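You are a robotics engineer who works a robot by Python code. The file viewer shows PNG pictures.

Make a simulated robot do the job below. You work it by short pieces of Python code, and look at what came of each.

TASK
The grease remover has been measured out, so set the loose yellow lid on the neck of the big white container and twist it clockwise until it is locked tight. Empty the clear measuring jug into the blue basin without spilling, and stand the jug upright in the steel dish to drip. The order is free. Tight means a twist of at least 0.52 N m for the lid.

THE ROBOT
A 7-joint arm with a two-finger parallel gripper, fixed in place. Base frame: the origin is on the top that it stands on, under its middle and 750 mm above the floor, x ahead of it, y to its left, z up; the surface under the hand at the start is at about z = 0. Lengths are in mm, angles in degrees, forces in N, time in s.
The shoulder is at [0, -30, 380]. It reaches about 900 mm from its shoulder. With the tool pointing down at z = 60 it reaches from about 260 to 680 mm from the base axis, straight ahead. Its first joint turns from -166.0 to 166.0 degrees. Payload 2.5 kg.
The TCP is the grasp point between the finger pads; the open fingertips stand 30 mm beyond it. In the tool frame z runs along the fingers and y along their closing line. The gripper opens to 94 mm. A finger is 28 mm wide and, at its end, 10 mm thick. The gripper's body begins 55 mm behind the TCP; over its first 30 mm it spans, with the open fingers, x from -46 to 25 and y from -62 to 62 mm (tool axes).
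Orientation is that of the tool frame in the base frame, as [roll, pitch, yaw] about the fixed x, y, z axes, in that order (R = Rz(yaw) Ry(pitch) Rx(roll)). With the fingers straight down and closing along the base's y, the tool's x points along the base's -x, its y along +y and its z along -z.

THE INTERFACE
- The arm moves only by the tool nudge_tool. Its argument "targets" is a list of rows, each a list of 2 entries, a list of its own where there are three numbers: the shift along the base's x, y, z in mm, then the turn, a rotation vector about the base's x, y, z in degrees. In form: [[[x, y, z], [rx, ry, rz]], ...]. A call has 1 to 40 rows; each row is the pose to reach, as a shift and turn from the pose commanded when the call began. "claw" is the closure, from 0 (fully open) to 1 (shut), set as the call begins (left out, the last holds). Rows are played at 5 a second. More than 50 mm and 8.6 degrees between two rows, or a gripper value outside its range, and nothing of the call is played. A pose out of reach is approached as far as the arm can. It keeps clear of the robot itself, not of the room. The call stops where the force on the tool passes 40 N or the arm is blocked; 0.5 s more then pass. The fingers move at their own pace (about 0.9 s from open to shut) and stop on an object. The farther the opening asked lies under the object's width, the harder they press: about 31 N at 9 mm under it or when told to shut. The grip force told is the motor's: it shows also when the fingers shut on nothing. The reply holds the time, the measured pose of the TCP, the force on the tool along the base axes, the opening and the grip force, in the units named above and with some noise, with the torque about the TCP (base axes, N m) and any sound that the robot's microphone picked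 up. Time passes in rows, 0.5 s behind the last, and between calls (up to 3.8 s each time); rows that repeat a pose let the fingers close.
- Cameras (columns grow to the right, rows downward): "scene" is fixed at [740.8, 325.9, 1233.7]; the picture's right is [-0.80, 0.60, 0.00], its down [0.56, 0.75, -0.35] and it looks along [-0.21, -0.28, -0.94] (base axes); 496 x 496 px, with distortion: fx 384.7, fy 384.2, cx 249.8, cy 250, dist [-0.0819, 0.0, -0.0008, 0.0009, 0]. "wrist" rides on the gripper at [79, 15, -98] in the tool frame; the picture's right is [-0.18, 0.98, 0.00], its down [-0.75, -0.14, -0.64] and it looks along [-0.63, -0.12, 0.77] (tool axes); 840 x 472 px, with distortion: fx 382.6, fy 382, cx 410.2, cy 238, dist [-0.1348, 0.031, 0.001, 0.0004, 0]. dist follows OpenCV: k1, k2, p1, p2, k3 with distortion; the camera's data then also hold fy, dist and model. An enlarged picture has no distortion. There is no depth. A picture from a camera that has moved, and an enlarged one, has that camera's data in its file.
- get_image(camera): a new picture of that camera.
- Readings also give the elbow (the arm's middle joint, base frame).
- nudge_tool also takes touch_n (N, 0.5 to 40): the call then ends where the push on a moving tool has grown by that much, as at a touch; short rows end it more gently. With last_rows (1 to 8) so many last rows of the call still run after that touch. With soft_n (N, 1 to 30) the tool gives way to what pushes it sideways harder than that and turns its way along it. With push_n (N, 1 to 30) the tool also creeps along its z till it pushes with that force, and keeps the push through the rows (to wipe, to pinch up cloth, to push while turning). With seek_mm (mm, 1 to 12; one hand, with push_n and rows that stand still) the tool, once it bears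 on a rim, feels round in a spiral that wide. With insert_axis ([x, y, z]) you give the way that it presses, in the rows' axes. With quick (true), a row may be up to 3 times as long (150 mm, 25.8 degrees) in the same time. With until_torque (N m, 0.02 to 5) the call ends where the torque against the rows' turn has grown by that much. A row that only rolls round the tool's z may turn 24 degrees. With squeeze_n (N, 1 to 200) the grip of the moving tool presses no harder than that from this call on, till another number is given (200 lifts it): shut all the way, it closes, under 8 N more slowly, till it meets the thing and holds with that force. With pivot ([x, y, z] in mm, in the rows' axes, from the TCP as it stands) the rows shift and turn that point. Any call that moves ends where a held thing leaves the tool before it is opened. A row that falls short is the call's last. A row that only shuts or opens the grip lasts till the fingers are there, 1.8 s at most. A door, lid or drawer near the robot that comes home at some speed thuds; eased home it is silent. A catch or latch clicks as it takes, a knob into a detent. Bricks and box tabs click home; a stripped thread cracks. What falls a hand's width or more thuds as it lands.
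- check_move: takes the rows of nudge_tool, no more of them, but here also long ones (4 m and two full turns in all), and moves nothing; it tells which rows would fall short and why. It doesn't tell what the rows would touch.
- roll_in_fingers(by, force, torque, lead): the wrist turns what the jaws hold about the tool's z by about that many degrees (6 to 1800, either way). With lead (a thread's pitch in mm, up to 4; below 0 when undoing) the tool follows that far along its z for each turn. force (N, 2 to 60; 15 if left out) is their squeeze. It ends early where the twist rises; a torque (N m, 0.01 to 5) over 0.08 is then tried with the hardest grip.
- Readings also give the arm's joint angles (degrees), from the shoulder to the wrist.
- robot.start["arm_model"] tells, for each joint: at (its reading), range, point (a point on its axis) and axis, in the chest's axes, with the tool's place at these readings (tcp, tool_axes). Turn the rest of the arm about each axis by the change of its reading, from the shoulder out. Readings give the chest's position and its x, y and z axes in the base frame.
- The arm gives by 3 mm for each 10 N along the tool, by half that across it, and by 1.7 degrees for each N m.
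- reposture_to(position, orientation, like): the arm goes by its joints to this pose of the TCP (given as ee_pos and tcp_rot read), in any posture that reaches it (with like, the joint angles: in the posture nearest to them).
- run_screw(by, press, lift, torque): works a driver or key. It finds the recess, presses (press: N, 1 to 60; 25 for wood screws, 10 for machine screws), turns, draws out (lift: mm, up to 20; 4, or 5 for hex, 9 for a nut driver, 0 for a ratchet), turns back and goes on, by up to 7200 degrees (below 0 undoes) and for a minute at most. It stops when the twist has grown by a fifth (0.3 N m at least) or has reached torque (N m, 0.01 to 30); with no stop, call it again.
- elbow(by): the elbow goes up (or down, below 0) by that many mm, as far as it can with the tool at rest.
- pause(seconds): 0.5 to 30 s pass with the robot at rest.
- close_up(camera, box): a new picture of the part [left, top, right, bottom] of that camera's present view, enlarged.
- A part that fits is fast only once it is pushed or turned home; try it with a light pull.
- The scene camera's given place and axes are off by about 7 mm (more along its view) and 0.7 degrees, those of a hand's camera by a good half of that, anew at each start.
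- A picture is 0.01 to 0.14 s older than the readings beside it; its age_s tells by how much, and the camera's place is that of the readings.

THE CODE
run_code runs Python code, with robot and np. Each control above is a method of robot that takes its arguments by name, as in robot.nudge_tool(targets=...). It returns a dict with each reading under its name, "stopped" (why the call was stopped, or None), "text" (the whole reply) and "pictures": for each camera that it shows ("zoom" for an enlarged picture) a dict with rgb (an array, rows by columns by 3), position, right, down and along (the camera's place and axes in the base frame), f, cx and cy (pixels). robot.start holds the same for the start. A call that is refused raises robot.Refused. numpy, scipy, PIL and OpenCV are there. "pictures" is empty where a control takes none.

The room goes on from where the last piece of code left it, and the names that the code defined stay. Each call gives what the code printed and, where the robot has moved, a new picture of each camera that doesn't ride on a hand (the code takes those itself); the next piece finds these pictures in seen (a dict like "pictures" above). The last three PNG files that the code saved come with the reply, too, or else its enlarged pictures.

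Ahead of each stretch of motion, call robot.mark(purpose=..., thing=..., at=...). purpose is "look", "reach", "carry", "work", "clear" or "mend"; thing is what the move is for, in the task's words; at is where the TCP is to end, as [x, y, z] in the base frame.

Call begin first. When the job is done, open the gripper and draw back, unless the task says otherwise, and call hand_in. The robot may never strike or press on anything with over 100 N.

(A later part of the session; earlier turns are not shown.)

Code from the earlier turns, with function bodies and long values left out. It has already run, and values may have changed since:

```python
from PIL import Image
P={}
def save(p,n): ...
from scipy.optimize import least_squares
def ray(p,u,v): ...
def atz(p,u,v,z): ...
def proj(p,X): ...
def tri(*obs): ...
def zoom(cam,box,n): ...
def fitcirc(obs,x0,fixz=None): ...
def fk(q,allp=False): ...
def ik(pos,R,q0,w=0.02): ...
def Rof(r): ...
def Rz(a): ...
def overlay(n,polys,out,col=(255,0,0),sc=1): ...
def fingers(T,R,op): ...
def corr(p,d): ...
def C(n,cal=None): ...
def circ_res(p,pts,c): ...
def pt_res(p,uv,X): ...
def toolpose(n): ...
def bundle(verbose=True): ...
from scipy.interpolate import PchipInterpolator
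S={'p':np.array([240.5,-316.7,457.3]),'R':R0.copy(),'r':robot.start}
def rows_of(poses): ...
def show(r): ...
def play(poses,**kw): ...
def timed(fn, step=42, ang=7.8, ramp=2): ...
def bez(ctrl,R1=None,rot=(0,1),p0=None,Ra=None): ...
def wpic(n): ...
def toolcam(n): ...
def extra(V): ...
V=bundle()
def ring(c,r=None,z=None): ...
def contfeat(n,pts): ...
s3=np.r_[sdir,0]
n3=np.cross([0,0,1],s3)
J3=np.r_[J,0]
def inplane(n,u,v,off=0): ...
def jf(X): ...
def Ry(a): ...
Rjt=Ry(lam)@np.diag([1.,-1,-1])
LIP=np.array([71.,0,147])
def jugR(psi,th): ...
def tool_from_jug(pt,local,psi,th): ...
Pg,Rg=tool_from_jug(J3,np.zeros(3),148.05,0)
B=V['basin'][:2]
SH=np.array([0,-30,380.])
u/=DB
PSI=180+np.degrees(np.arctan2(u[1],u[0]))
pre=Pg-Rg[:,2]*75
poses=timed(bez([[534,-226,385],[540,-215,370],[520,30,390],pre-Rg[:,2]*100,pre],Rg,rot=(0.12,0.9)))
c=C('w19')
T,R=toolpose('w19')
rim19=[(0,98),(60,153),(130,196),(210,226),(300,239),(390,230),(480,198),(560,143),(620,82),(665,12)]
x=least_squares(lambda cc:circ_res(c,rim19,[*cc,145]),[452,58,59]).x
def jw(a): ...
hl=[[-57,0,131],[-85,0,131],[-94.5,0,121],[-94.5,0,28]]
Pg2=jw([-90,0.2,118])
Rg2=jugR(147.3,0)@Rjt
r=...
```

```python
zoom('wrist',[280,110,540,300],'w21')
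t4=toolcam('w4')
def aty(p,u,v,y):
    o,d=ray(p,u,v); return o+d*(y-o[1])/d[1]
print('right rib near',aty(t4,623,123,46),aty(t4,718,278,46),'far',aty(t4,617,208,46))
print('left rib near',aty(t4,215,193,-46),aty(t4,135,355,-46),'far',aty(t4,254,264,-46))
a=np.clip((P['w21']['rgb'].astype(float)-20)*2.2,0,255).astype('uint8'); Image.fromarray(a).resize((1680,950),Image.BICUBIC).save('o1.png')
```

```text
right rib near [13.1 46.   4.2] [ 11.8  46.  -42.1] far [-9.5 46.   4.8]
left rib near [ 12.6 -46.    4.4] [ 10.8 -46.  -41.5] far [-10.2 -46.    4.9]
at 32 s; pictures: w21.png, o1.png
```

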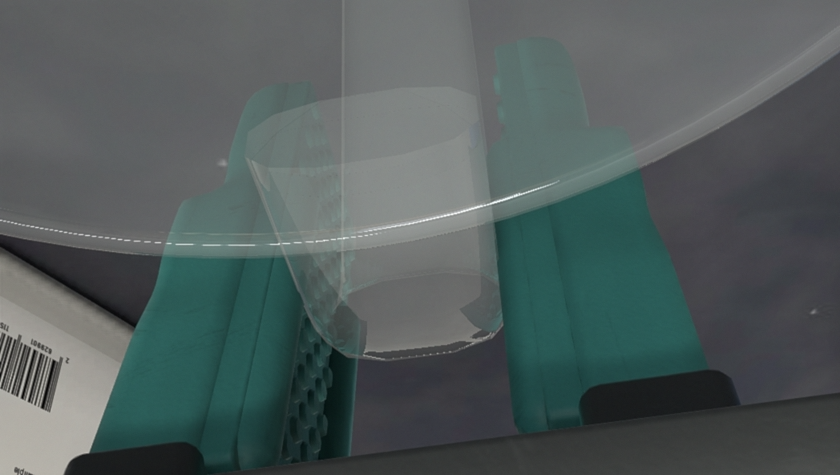

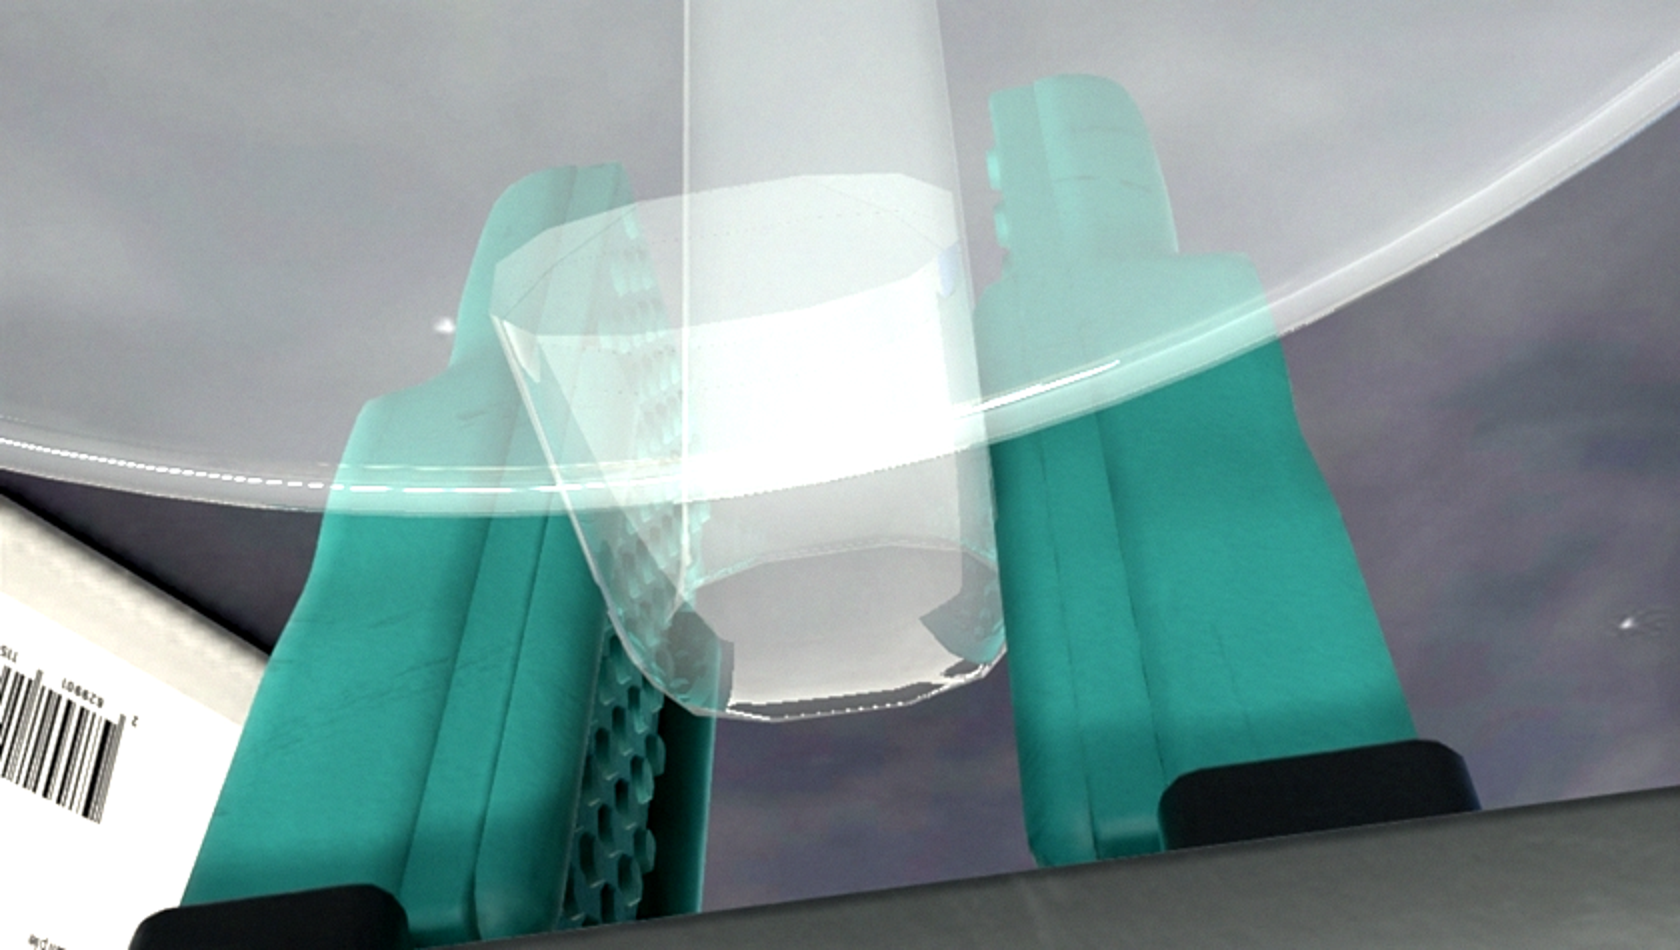

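```python
print('now',jf([528.05,10.1,118.7]))
d=jw([-80,0.2,142.3])-jw([-89.8,0.2,118.7])
tgt=S['p']+d
robot.mark(purpose='mend',thing='grip on the handle of the clear measuring jug',at=tgt.round().tolist())
r=play([(S['p'],S['R'])]*2+timed(bez([tgt]),step=16),claw=0.6)
zoom('wrist',[230,0,610,215],'w22')
T,R=toolpose('w22'); print(jf(T))
P['tmp']=C('w22'); overlay('tmp',[ring(V['rim']),jw(np.array(hl)+[0,10.7,0]),jw(np.array(hl)-[0,10.7,0])]+fingers(T,R,21.4),'o1')
```

```text
now [-90.2   1.1 118.7]
t 34.0 pos [521.7, 14.9, 144.0] rot [179.8, 12.3, 147.2] F [0.5, -0.1, 0.2] M [-0.01, 0.03, -0.02] open 37.7 grip 0.1 q [-15.2, 47.2, -9.8, 102.6, -2.3, 21.3, 43.9] stopped None
  | joints allow a turn about the tool's z of: [180.0, -270.0]
[-81.5  -0.2 141.8]
at 34 s; pictures: scene, w22.png, o1.png
```

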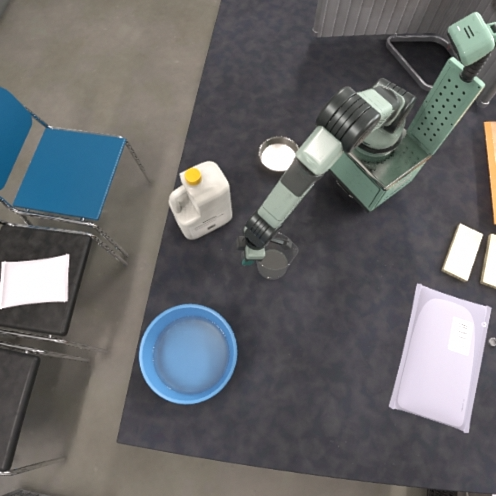

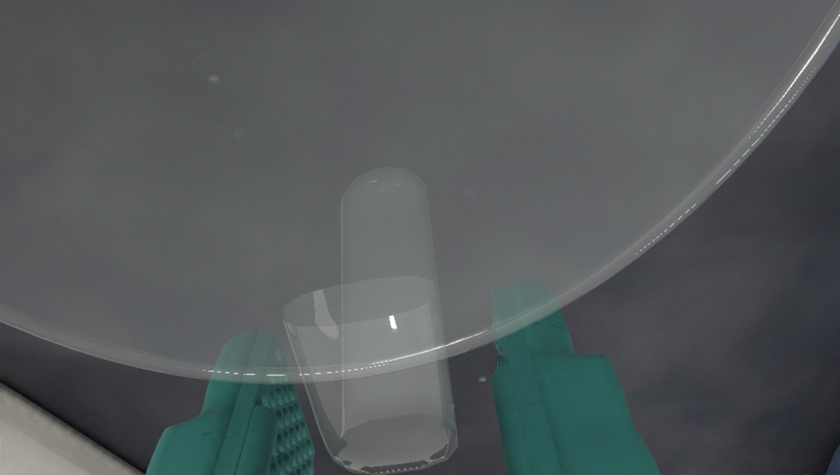

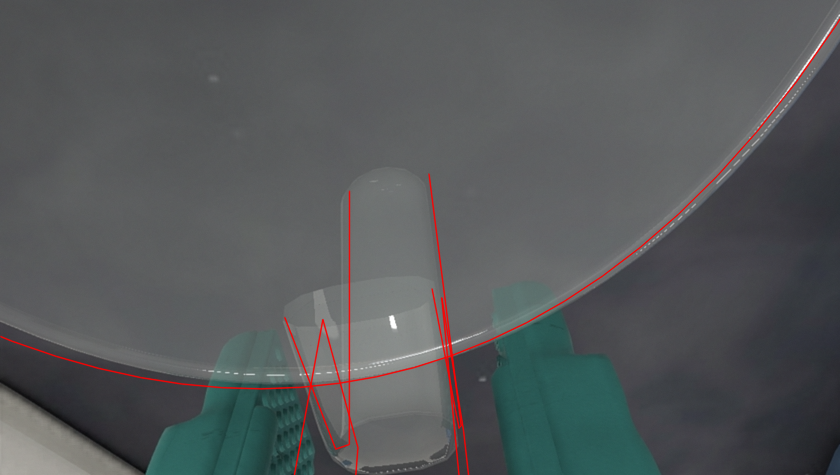

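```python
r=play([(S['p'],S['R'])]*2,claw=1.0); rg=r
wpic('w23')
if r['opening']<23.5:
    robot.mark(purpose='carry',thing='clear measuring jug to the blue basin',at=[825,140,305])
    Pgrasp=S['p'].copy()
    r=play(timed(bez([S['p']+[0,0,40]]),step=14))
    wpic('w24'); zoom('scene',[225,205,315,295],'s19')
```

```text
t 34.9 pos [521.8, 15.0, 144.3] rot [179.9, 12.3, 147.1] F [0.1, 0.8, 0.8] M [-0.05, 0.06, -0.05] open 21.9 grip 30.9 q [-15.3, 47.2, -9.8, 102.6, -2.2, 21.5, 44.0] stopped None
  | mean force: [0.21, 0.54, 0.69]
  | joints allow a turn about the tool's z of: [180.0, -270.0]
t 36.3 pos [521.8, 14.8, 181.6] rot [179.8, 12.6, 147.3] F [0.2, 0.5, -2.7] M [-0.14, -0.18, -0.03] open 21.9 grip 30.9 q [-15.8, 42.5, -10.5, 103.1, -2.6, 25.3, 43.7] stopped None
  | joints allow a turn about the tool's z of: [180.0, -260.0]
at 36 s; pictures: scene, w23.png, w24.png, s19.png
```

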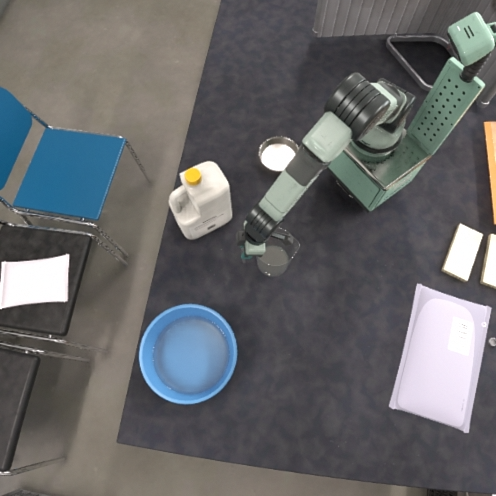

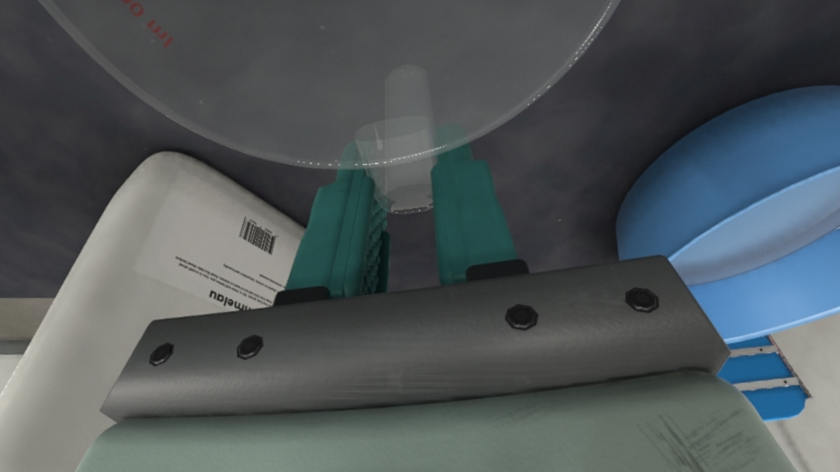

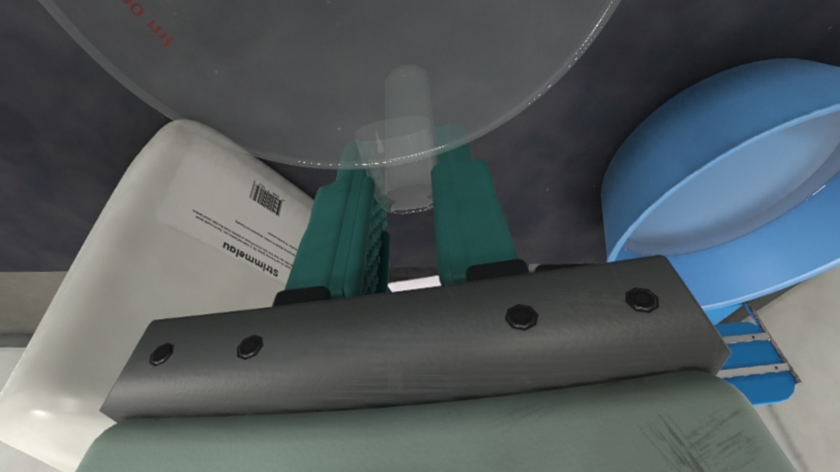

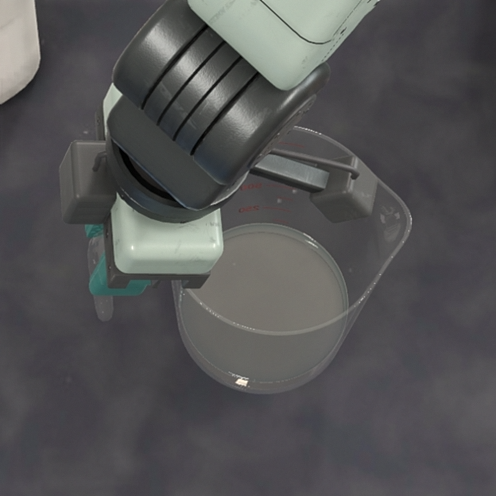

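```python
lam=12.3; Rjt=Ry(lam)@np.diag([1.,-1,-1]); pjt=np.array([-82.,0,143])
S['p']=np.array([521.8,14.9,182.8]); S['R']=jugR(147.2,0)@Rjt
lip0=S['p']+jugR(147.2,0)@(LIP-pjt); print(lip0)
th_=np.linspace(0,2*np.pi,48)
JP=np.vstack([np.c_[rr*np.cos(th_),rr*np.sin(th_),np.full(48,z)] for z,rr in zip(np.linspace(0,146,12),np.linspace(50,59.5,12))]+[LIP[None],np.array([[-100,0,24]])])
def jugpts(p,R): return p+(JP-pjt)@(R@Rjt.T).T
def basin_clear(X):
    rr=np.hypot(X[:,0]-B[0],X[:,1]-B[1]); zz=np.clip(X[:,2],0,99); return np.min(np.hypot(rr-(115+zz*0.22),X[:,2]-zz))-5
def keyfn(keys,local):
    K=np.array(keys,float)
    w=np.r_[0,np.cumsum(np.sqrt(np.sum(np.diff(K[:,:3],axis=0)**2,1)+9*np.sum(np.diff(K[:,3:],axis=0)**2,1)))]
    f=PchipInterpolator(w/w[-1],K)
    return lambda t:(lambda k:tool_from_jug(k[:3],local,k[3],k[4]))(f(t))
def kb(th,d,z): return [*(B+u*d),z,PSI,th]
carry=[[*lip0,147.2,0],[410,90,245,158,0],[490,80,285,180,3],kb(16,-245,277),kb(30,-172,248),kb(42,-125,222),kb(54,-85,192)]
pour=[kb(54,-85,192),kb(62,-62,170),kb(68,-48,155),kb(75,-38,142),kb(85,-30,134),kb(95,-26,134),kb(108,-24,140)]
pc=timed(keyfn(carry,LIP),step=30,ang=5)
pp=timed(keyfn(pour,LIP),step=15,ang=2.0,ramp=1)
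q=np.array(S['r']['joint angles'])
for i,(p,R) in enumerate(pc+pp):
    X=jugpts(p,R); cam=p+R@[90,15,-112]; wr=p-205*R[:,2]
    if i<len(pc) or i%3==0: print(i,p,'jug clr %.0f low %.0f'%(basin_clear(X),X[:,2].min()),'cam clr %.0f z %.0f'%(basin_clear(cam[None])-28,cam[2]),'wrist clr %.0f dist %.0f'%(basin_clear(wr[None])-55,np.linalg.norm(wr-SH)))
print(len(pc),len(pp)); print(robot.check_move(targets=rows_of(pc+pp[1::2][:40-len(pc)-1]+pp[-1:]))['text'])
```

```text
[393.2  97.8 186.8]
0 [524.4  16.7 191.8] jug clr 183 low 49 cam clr 284 z 282 wrist clr 306 dist 492
1 [531.1  20.7 209.1] jug clr 170 low 66 cam clr 291 z 299 wrist clr 317 dist 499
2 [544.7  28.3 232.6] jug clr 152 low 90 cam clr 300 z 323 wrist clr 330 dist 513
3 [559.7  37.3 247.9] jug clr 136 low 105 cam clr 303 z 338 wrist clr 336 dist 529
4 [577.   46.7 260.4] jug clr 120 low 116 cam clr 303 z 350 wrist clr 339 dist 547
5 [595.9  56.5 271.5] jug clr 103 low 126 cam clr 301 z 360 wrist clr 342 dist 565
6 [616.1  66.9 281.1] jug clr 89 low 134 cam clr 297 z 368 wrist clr 344 dist 584
7 [638.7  78.  288.2] jug clr 77 low 139 cam clr 291 z 373 wrist clr 344 dist 605
8 [663.4  90.4 293.1] jug clr 69 low 140 cam clr 281 z 374 wrist clr 342 dist 624
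9 [685.9 102.7 299.5] jug clr 54 low 140 cam clr 272 z 374 wrist clr 341 dist 639
10 [708.5 113.9 307. ] jug clr 54 low 141 cam clr 264 z 373 wrist clr 342 dist 651
11 [733.4 121.6 315.2] jug clr 51 low 141 cam clr 255 z 371 wrist clr 341 dist 662
12 [757.1 125.9 319.7] jug clr 36 low 139 cam clr 243 z 365 wrist clr 336 dist 671
13 [776.4 130.2 320.6] jug clr 39 low 135 cam clr 228 z 354 wrist clr 326 dist 675
14 [792.6 133.8 321.1] jug clr 61 low 131 cam clr 215 z 343 wrist clr 315 dist 677
15 [805.6 136.5 321.9] jug clr 82 low 129 cam clr 202 z 332 wrist clr 304 dist 677
16 [816.  138.6 321.9] jug clr 97 low 128 cam clr 189 z 320 wrist clr 291 dist 675
17 [824.6 140.4 320.5] jug clr 91 low 126 cam clr 175 z 307 wrist clr 276 dist 673
18 [831.5 141.8 317.6] jug clr 81 low 124 cam clr 160 z 292 wrist clr 259 dist 670
19 [835.2 142.6 315. ] jug clr 74 low 123 cam clr 149 z 281 wrist clr 246 dist 668
20 [836.8 142.9 313.4] jug clr 70 low 123 cam clr 144 z 276 wrist clr 240 dist 667
21 [837.8 143.1 312.1] jug clr 68 low 122 cam clr 140 z 272 wrist clr 235 dist 666
24 [841.6 143.9 304.5] jug clr 53 low 120 cam clr 119 z 250 wrist clr 208 dist 663
27 [842.  144.  296.5] jug clr 41 low 119 cam clr 99 z 229 wrist clr 181 dist 660
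30 [836.8 142.9 290. ] jug clr 33 low 122 cam clr 80 z 209 wrist clr 156 dist 654
33 [827.7 141.1 286.9] jug clr 33 low 130 cam clr 66 z 194 wrist clr 136 dist 648
36 [816.4 138.7 286.1] jug clr 42 low 134 cam clr 54 z 183 wrist clr 119 dist 642
39 [803.4 136.  287. ] jug clr 56 low 134 cam clr 45 z 174 wrist clr 106 dist 637
42 [789.4 133.1 286.5] jug clr 71 low 134 cam clr 35 z 165 wrist clr 94 dist 633
45 [775.  130.2 286.6] jug clr 89 low 137 cam clr 28 z 157 wrist clr 84 dist 632
48 [762.7 127.6 286.7] jug clr 103 low 140 cam clr 23 z 153 wrist clr 77 dist 633
21 28
every row is in reach
at 36 s; pictures: scene
```

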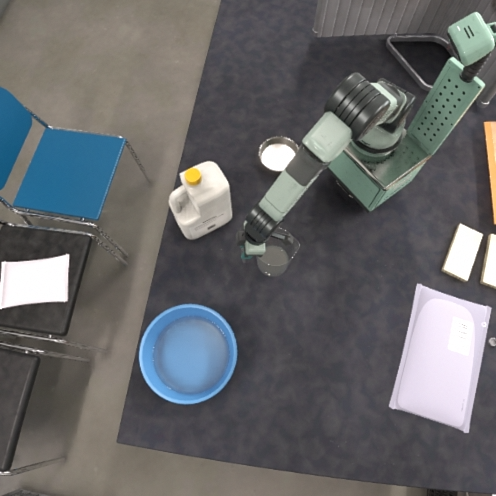

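```python
r=play(pc)
def jugstate(r):
    R=Rof(r); Rj=R@Rjt.T; p=np.array(r['ee_pos']); lip=p+Rj@(LIP-pjt)
    print('lip',lip,'from basin centre',lip[:2]-B,'tilt %.1f'%np.degrees(np.arccos(Rj[2,2])),'side %.1f'%np.degrees(np.arcsin(Rj[2,1])),'bottom',p-Rj@pjt)
jugstate(r)
wpic('w25'); zoom('scene',[115,275,265,425],'s20')
```

```text
t 40.8 pos [834.4, 142.9, 314.1] rot [179.4, 66.1, -168.9] F [0.3, -0.5, -2.6] M [0.0, 0.07, 0.01] open 21.9 grip 31.4 q [-11.4, 67.3, 0.8, 45.1, -8.2, 1.5, 7.7] stopped None
  | joints allow a turn about the tool's z of: [250.0, -240.0]
lip [742.6 124.5 193. ] from basin centre [-86.1 -16.8] tilt 53.8 side -0.2 bottom [899.9 157.  163.5]
at 41 s; pictures: scene, w25.png, s20.png
```

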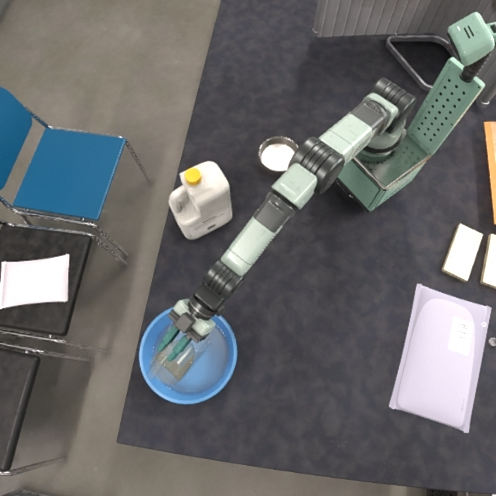

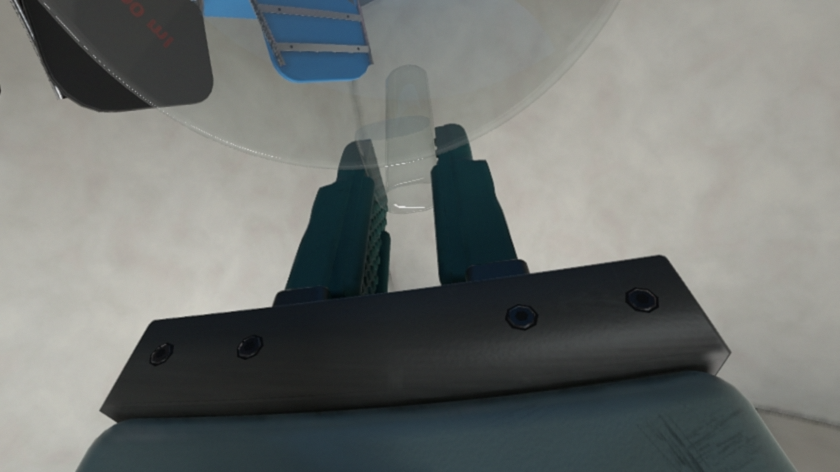

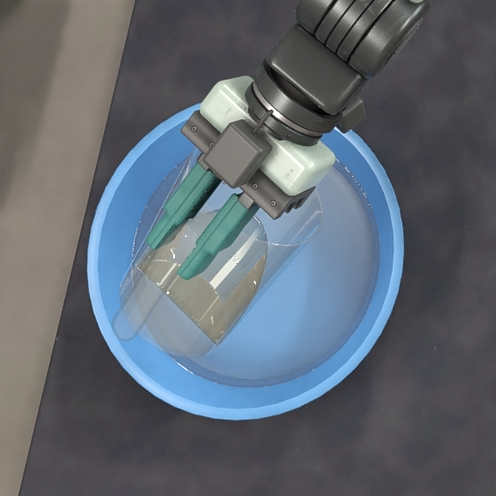

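```python
pour=[kb(54,-85,192),kb(62,-56,172),kb(68,-39,158),kb(75,-27,144),kb(85,-20,133),kb(95,-16,135),kb(108,-14,146)]
pp=timed(keyfn(pour,LIP),step=15,ang=1.8,ramp=1)
print(len(pp),'min jug clr',min(basin_clear(jugpts(p,R)) for p,R in pp),'max wrist',max(np.linalg.norm(p-205*R[:,2]-SH) for p,R in pp))
pp=pp+[pp[-1]]*(40-len(pp))
ck=robot.check_move(targets=rows_of(pp))['text']; print(ck)
if 'every row' in ck:
    robot.mark(purpose='work',thing='empty the clear measuring jug into the blue basin',at=pp[-1][0].round().tolist())
    r=play(pp); jugstate(r)
    wpic('w26'); zoom('scene',[115,275,265,425],'s21'); zoom('scene',[145,295,230,380],'s22')
```

```text
31 min jug clr 26.716708354150498 max wrist 668.6908400187893
every row is in reach
t 48.9 pos [770.8, 129.5, 292.5] rot [-0.5, 59.6, 11.3] F [0.9, 0.3, -1.9] M [-0.03, 0.1, 0.0] open 21.8 grip 31.2 q [-16.4, 80.5, -9.8, 58.2, 7.5, -78.3, 5.1] stopped None
  | mean force: [-0.07, -0.06, -1.42]
  | joints allow a turn about the tool's z of: [200.0, -210.0]
lip [813.7 137.8 145.8] from basin centre [-15.   -3.5] tilt 108.1 side 0.3 bottom [928.9 162.2 259. ]
at 49 s; pictures: scene, w26.png, s21.png, s22.png
```

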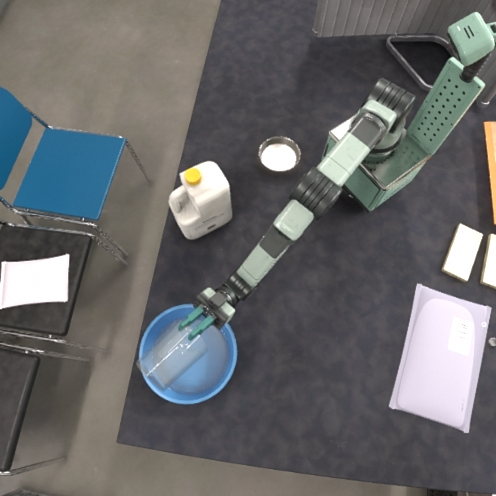

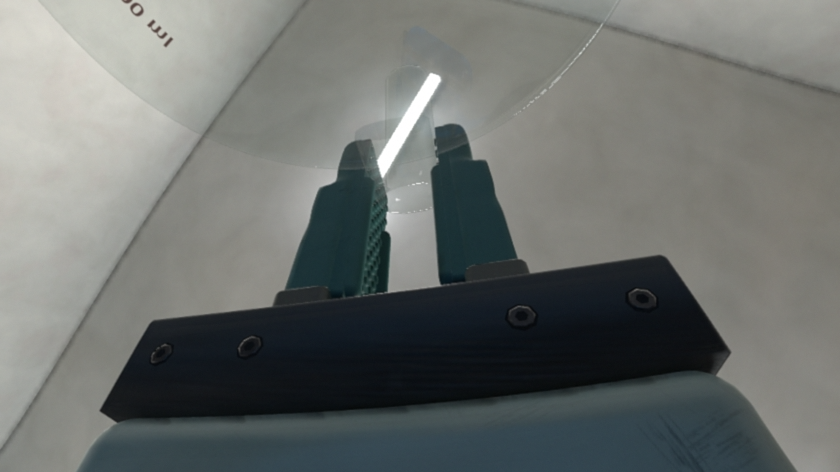

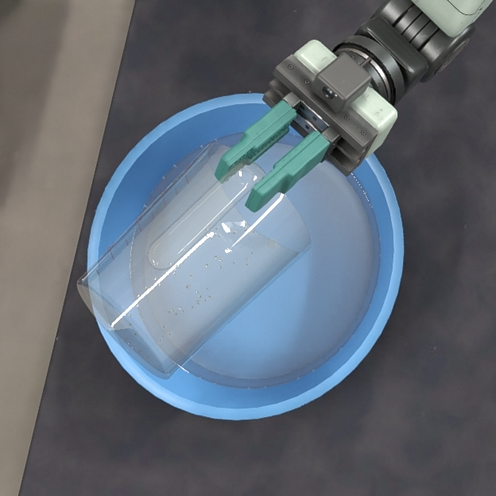

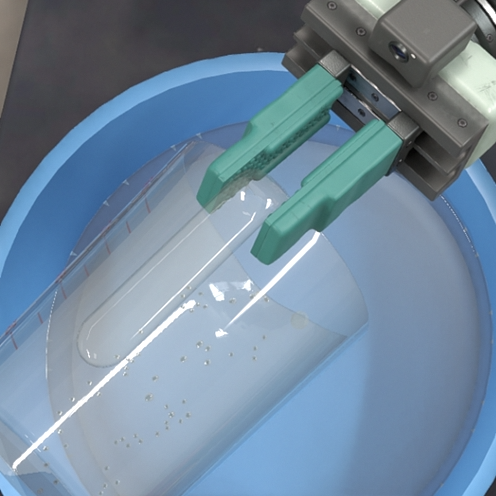

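```python
r=robot.pause(seconds=1.5); show(r)
zoom('scene',[160,315,220,375],'s23')
D=V['dish'][:2].copy(); bD=np.degrees(np.arctan2(D[1]+30,D[0])); rD=np.hypot(D[0],D[1]+30); print(D,bD,rD)
def kp(b,rc,zb,th=0): return [(rc-71)*np.cos(np.radians(b)),-30+(rc-71)*np.sin(np.radians(b)),zb+147,180+b,th]
back=[kb(108,-14,146),kb(85,-24,150),kb(66,-50,178),kb(45,-120,222),kb(22,-230,268),kp(7,480,130,3),kp(-4,365,112),kp(-20,305,97),kp(-38,288,84),kp(bD,rD,70)]
pb=timed(keyfn(back,LIP),step=42,ang=7)
def cont_clear(X):
    Y=(X-[533,-224,0])@Rz(-12); d=np.maximum(np.abs(Y-[0,0,140])-[95,58,150],0); return np.linalg.norm(d,axis=1).min()
def base_clear(X):
    d=np.maximum(np.abs(X-[0,0,120])-[100,130,120],0); return np.linalg.norm(d,axis=1).min()
HB=np.array([[x,y,z] for x in(-46,25) for y in(-65,0,65) for z in(-55,-120)])
for i,(p,R) in enumerate(pb):
    X=np.vstack([jugpts(p,R),p+HB@R.T,p+R@[110,15,-112]])
    print(i,p,'basin %.0f cont %.0f base %.0f low %.0f wrist %.0f'%(basin_clear(X),cont_clear(X),base_clear(X),X[:,2].min(),np.linalg.norm(p-205*R[:,2]-SH)))
print(robot.check_move(targets=rows_of(pb))['text'])
```

```text
t 50.4 pos [770.8, 129.5, 292.5] rot [-0.5, 59.6, 11.3] F [0.6, 0.1, -1.8] M [-0.06, 0.14, 0.0] open 21.8 grip 30.7 q [-16.4, 80.5, -9.8, 58.2, 7.5, -78.3, 5.1] stopped None
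  | mean force: [0.03, -0.05, -1.59]
[ 179.9 -251. ] -50.85154361039955 284.9400439841301
0 [778.1 130.8 294.4] basin 54 cont 229 base 543 low 145 wrist 640
1 [788.9 133.  297.3] basin 59 cont 233 base 554 low 146 wrist 639
2 [804.1 136.2 300.4] basin 68 cont 241 base 572 low 148 wrist 639
3 [818.2 139.1 301.9] basin 60 cont 250 base 590 low 149 wrist 643
4 [830.7 141.7 303.8] basin 48 cont 257 base 604 low 149 wrist 649
5 [839.4 143.5 309.8] basin 46 cont 260 base 612 low 142 wrist 655
6 [844.3 144.5 316.1] basin 53 cont 264 base 612 low 137 wrist 662
7 [843.  144.2 320.5] basin 65 cont 266 base 602 low 134 wrist 667
8 [834.1 142.4 324.8] basin 81 cont 267 base 587 low 133 wrist 668
9 [820.4 139.5 327.3] basin 97 cont 266 base 570 low 133 wrist 667
10 [804.6 136.6 328.3] basin 91 cont 267 base 553 low 134 wrist 668
11 [784.6 132.9 328.5] basin 61 cont 257 base 536 low 138 wrist 667
12 [756.6 126.9 324.8] basin 36 cont 243 base 513 low 140 wrist 660
13 [718.2 115.9 314.2] basin 52 cont 222 base 475 low 137 wrist 639
14 [680.3 101.4 304.1] basin 56 cont 200 base 434 low 135 wrist 615
15 [643.   84.6 295.3] basin 78 cont 177 base 395 low 133 wrist 588
16 [606.2  66.  288. ] basin 95 cont 152 base 357 low 132 wrist 559
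17 [570.   45.7 282.4] basin 127 cont 127 base 320 low 132 wrist 528
18 [535.2  23.1 277.4] basin 164 cont 103 base 285 low 130 wrist 496
19 [503.6  -3.3 269.7] basin 202 cont 84 base 253 low 124 wrist 466
20 [474.1 -31.8 261.5] basin 240 cont 57 base 222 low 118 wrist 437
21 [445.5 -61.6 254.9] basin 279 cont 37 base 194 low 112 wrist 410
22 [418.1 -92.9 250. ] basin 319 cont 25 base 167 low 107 wrist 386
23 [ 392.1 -125.3  245.3] basin 358 cont 36 base 144 low 102 wrist 366
24 [ 366.7 -158.3  240.6] basin 394 cont 50 base 122 low 98 wrist 350
25 [ 342.3 -192.   236.2] basin 425 cont 52 base 104 low 93 wrist 340
26 [ 317.9 -225.8  231.9] basin 458 cont 62 base 89 low 89 wrist 334
27 [ 291.5 -257.8  227. ] basin 494 cont 76 base 79 low 84 wrist 330
28 [ 262.5 -287.4  220.6] basin 533 cont 96 base 73 low 78 wrist 327
29 [ 242.2 -305.8  215.6] basin 553 cont 118 base 73 low 73 wrist 325
30 [ 231.7 -314.6  213. ] basin 563 cont 131 base 75 low 70 wrist 325
every row is in reach
at 50 s; pictures: scene, s23.png
```

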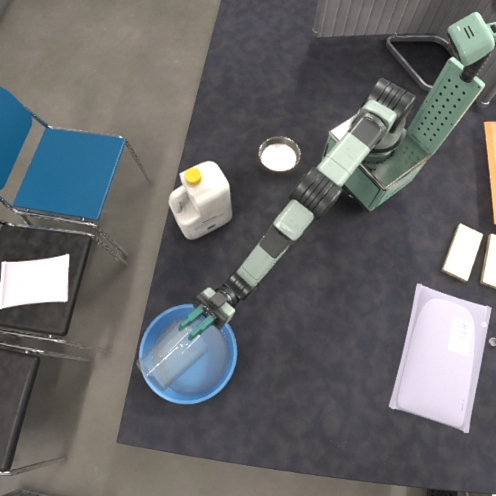

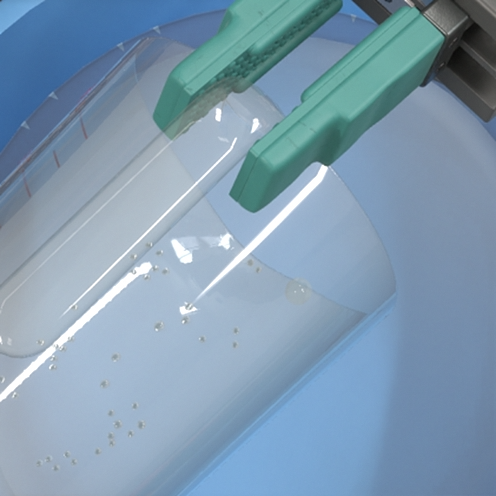

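```python
back=[kb(108,-14,146),kb(85,-24,150),kb(66,-50,180),kb(45,-120,226),kb(22,-232,274),kp(9,460,134,3),kp(0,340,114),kp(-17,283,98),kp(-37,278,84),kp(bD,rD,70)]
pb=timed(keyfn(back,LIP),step=42,ang=7)
Xs=[np.vstack([jugpts(p,R),p+HB@R.T,p+R@[110,15,-112]]) for p,R in pb]
cl=[min(f(X) for X in Xs) for f in(basin_clear,cont_clear,base_clear)]; print(len(pb),cl)
ck=robot.check_move(targets=rows_of(pb))['text']; print(ck)
if 'every row' in ck and min(cl)>30:
    robot.mark(purpose='carry',thing='clear measuring jug to the steel dish',at=[232,-315,153])
    r=play(pb); jugstate(r)
    wpic('w27'); zoom('scene',[230,100,330,200],'s24')
```

```text
32 [np.float64(44.11269397720194), np.float64(46.44099861326915), np.float64(68.33372381176261)]
every row is in reach
t 57.2 pos [229.1, -314.7, 211.3] rot [179.5, 12.4, 129.2] F [-0.7, 0.2, -0.9] M [-0.07, -0.08, -0.01] open 21.8 grip 30.5 q [51.2, 22.6, -0.4, 137.2, 6.4, 7.9, -7.1] stopped None
  | joints allow a turn about the tool's z of: [240.0, -240.0]
lip [ 132.1 -196.3  215. ] from basin centre [-696.6 -337.6] tilt 0.5 side -0.5 bottom [ 178.3 -250.7   68.2]
at 57 s; pictures: scene, w27.png, s24.png
```

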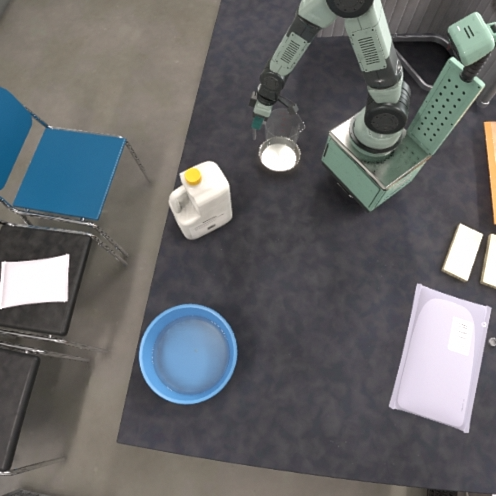

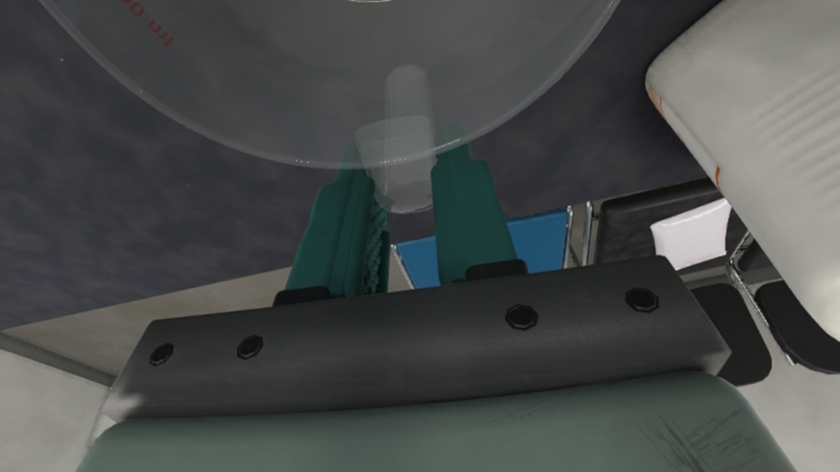

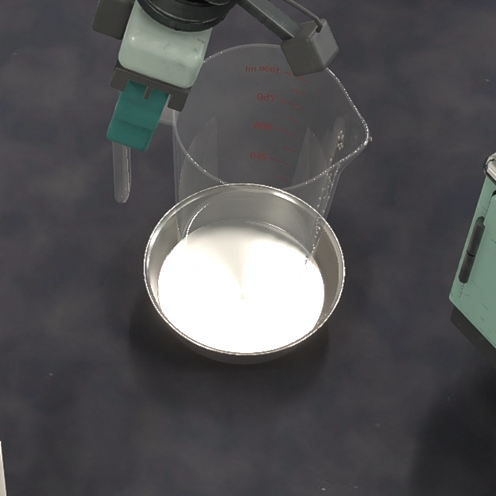

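```python
c=C('s24')
print('jug rim',least_squares(lambda cc:circ_res(c,[(173,120),(183,153),(205,175),(215,54),(250,44),(280,46),(300,186)],[*cc,58.9,213.2]),[180,-250]).x)
print('dish rim from wrist',np.linalg.norm(atz(C('w27'),372,3,41.5)[:2]-D))
P['tmp']=c; overlay('tmp',[ring(V['dish']),ring([178.3,-250.7,49.4,69]),ring([177.5,-251,58.9,213.2])],'o1',sc=2)
```

```text
jug rim [ 179.4 -251.5]
dish rim from wrist 74.51320455937456
at 57 s; pictures: o1.png
```

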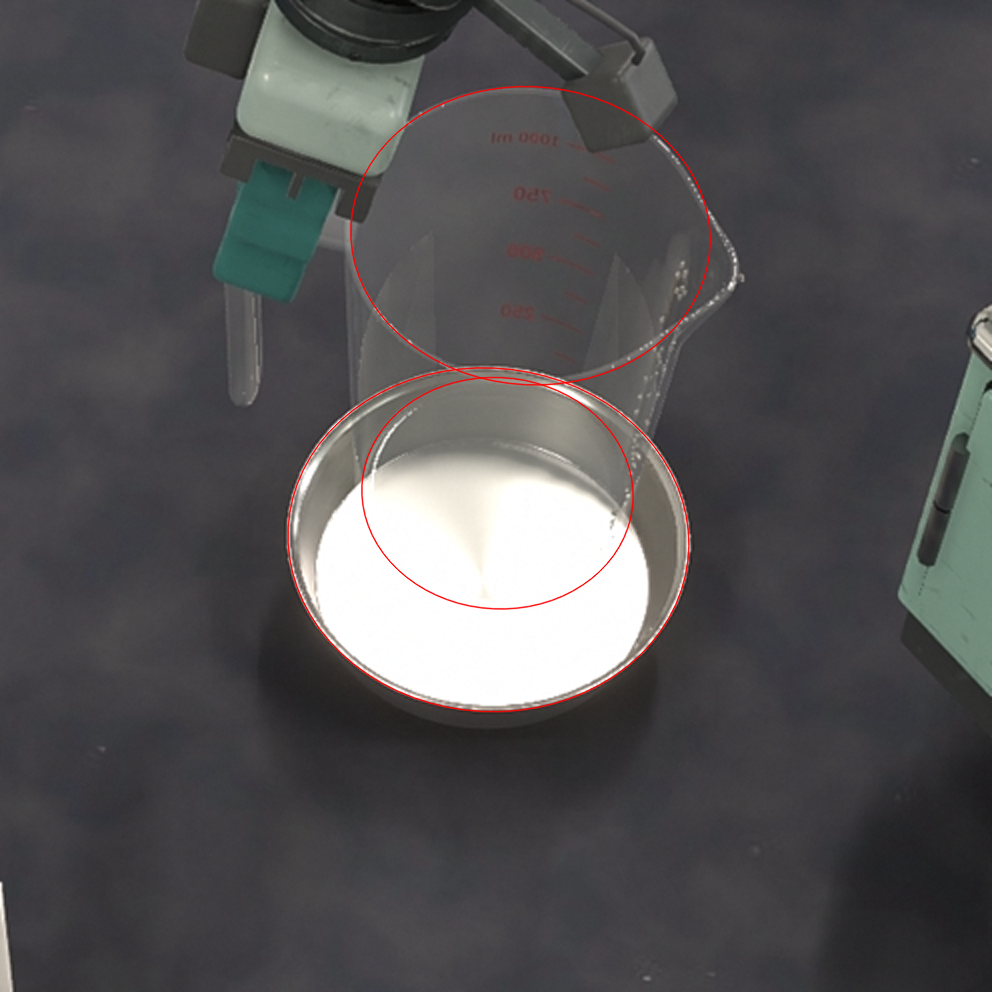

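```python
p0=S['p'].copy(); Rd=S['R'].copy()
ds=list(range(5,51,5))+list(range(52,72,2))
r=play([(p0+[0,0,-d],Rd) for d in ds],touch_n=2.5); jugstate(r)
wpic('w28'); zoom('scene',[230,100,330,200],'s25')
```

```text
t 60.6 pos [230.3, -314.0, 158.3] rot [179.5, 12.4, 129.3] F [-1.0, -0.7, -1.9] M [-0.07, -0.06, -0.01] open 21.8 grip 30.7 q [52.8, 32.1, 1.6, 137.2, 6.5, -1.7, -7.4] stopped stopped in row 15: the force on the tool changed by as much as was asked; the commanded pose now lies on the row's line, as far along as the tool got
  | joints allow a turn about the tool's z of: [260.0, -260.0]
  | stopped in row 15: the force on the tool changed by as much as was asked; the commanded pose now lies on the row's line, as far along as the tool got
lip [ 133.1 -195.8  162. ] from basin centre [-695.6 -337.1] tilt 0.5 side -0.5 bottom [ 179.3 -250.1   15.2]
at 61 s; pictures: scene, w28.png, s25.png
```

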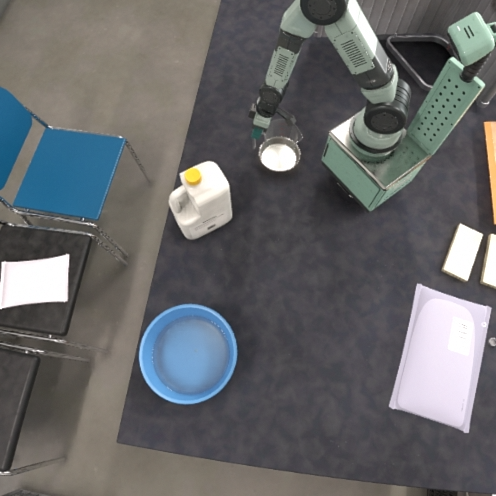

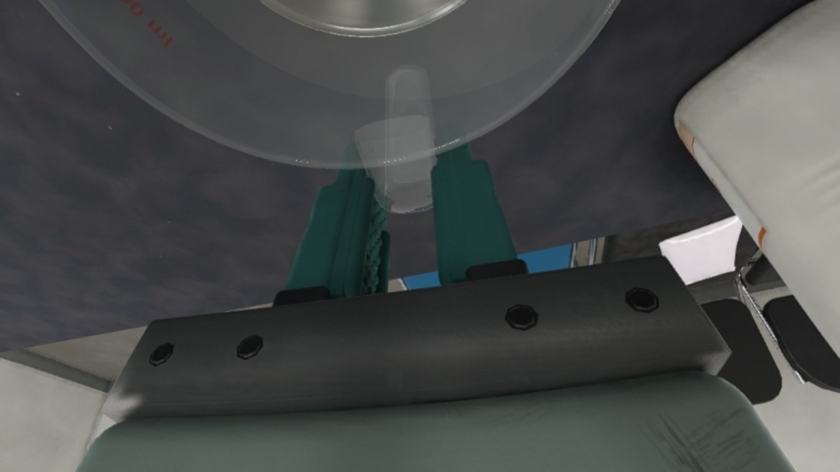

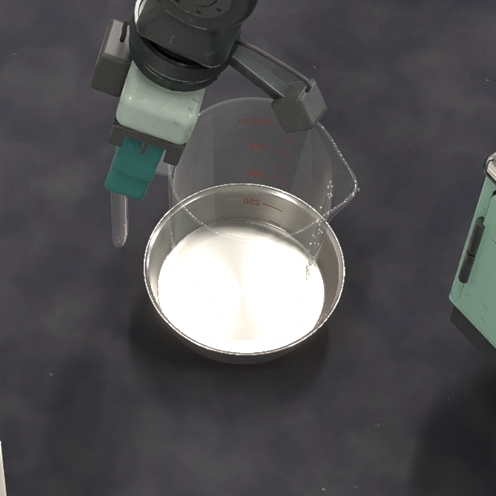

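```python
p0=S['p'].copy()
r=play([(p0+[0,0,-2.0],S['R'])]*3); jugstate(r)
```

```text
t 61.3 pos [230.8, -314.7, 157.4] rot [179.5, 12.2, 129.2] F [1.4, -1.5, 1.9] M [-0.06, 0.1, -0.02] open 21.8 grip 30.9 q [52.5, 32.2, 1.3, 137.2, 6.6, -1.5, -7.4] stopped None
  | mean force: [1.2, -0.55, 2.37]
  | joints allow a turn about the tool's z of: [260.0, -260.0]
lip [ 133.9 -196.3  161.7] from basin centre [-694.9 -337.6] tilt 0.5 side -0.5 bottom [ 179.6 -250.3   14.5]
at 61 s; pictures: scene
```

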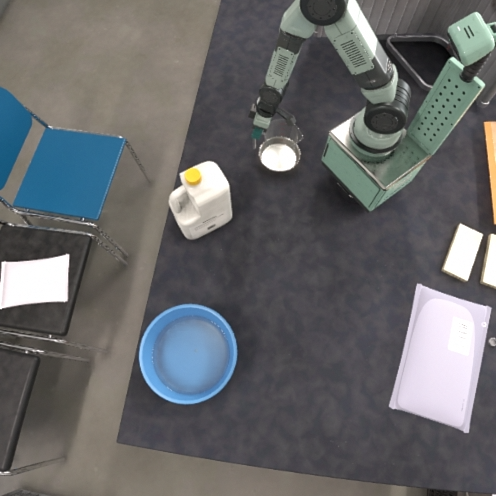

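```python
out=np.array([np.cos(np.radians(bD)),np.sin(np.radians(bD)),0])
p0=S['p'].copy(); end=p0+out*60+[0,0,170]
robot.mark(purpose='clear',thing='clear measuring jug',at=end.round().tolist())
r=play([(p0,S['R'])]*4+timed(bez([p0+out*5+[0,0,100],end]),step=35),claw=0.0)
wpic('w29'); zoom('scene',[235,105,325,195],'s26'); zoom('scene',[160,150,250,240],'s27'); zoom('scene',[110,170,360,420],'s28')
```

```text
t 65.6 pos [268.2, -359.4, 328.4] rot [179.6, 12.1, 129.2] F [1.2, -0.5, 0.4] M [-0.01, 0.01, 0.0] open 94.1 grip 0.1 q [45.8, 13.5, -6.0, 120.3, 3.3, 34.2, -3.3] stopped None
  | joints allow a turn about the tool's z of: [230.0, -230.0]
at 66 s; pictures: scene, s26.png, s27.png, s28.png
```

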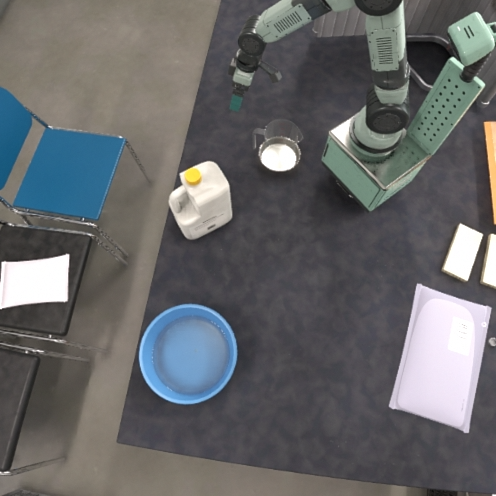

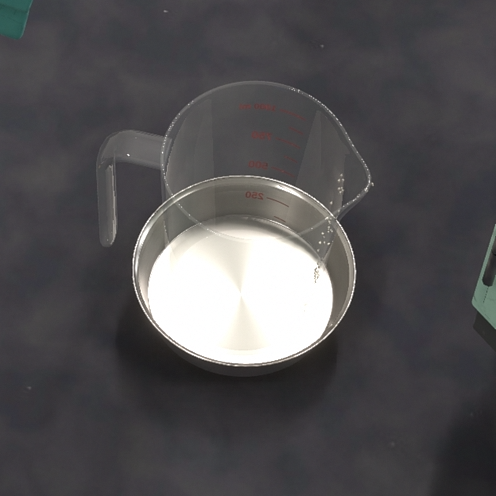

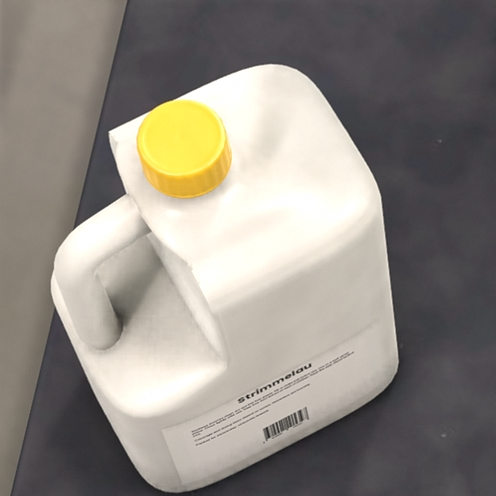

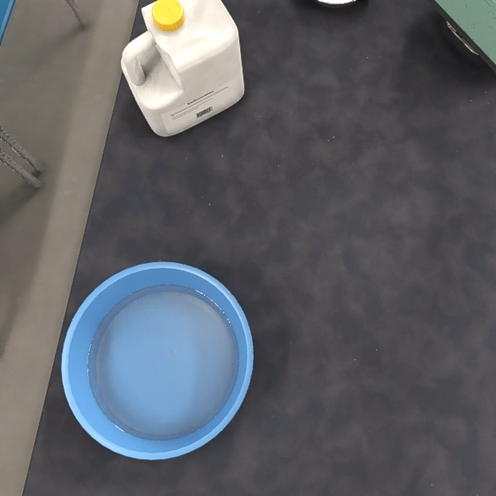

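Request:
hand_in()

```text
Handed in.
```

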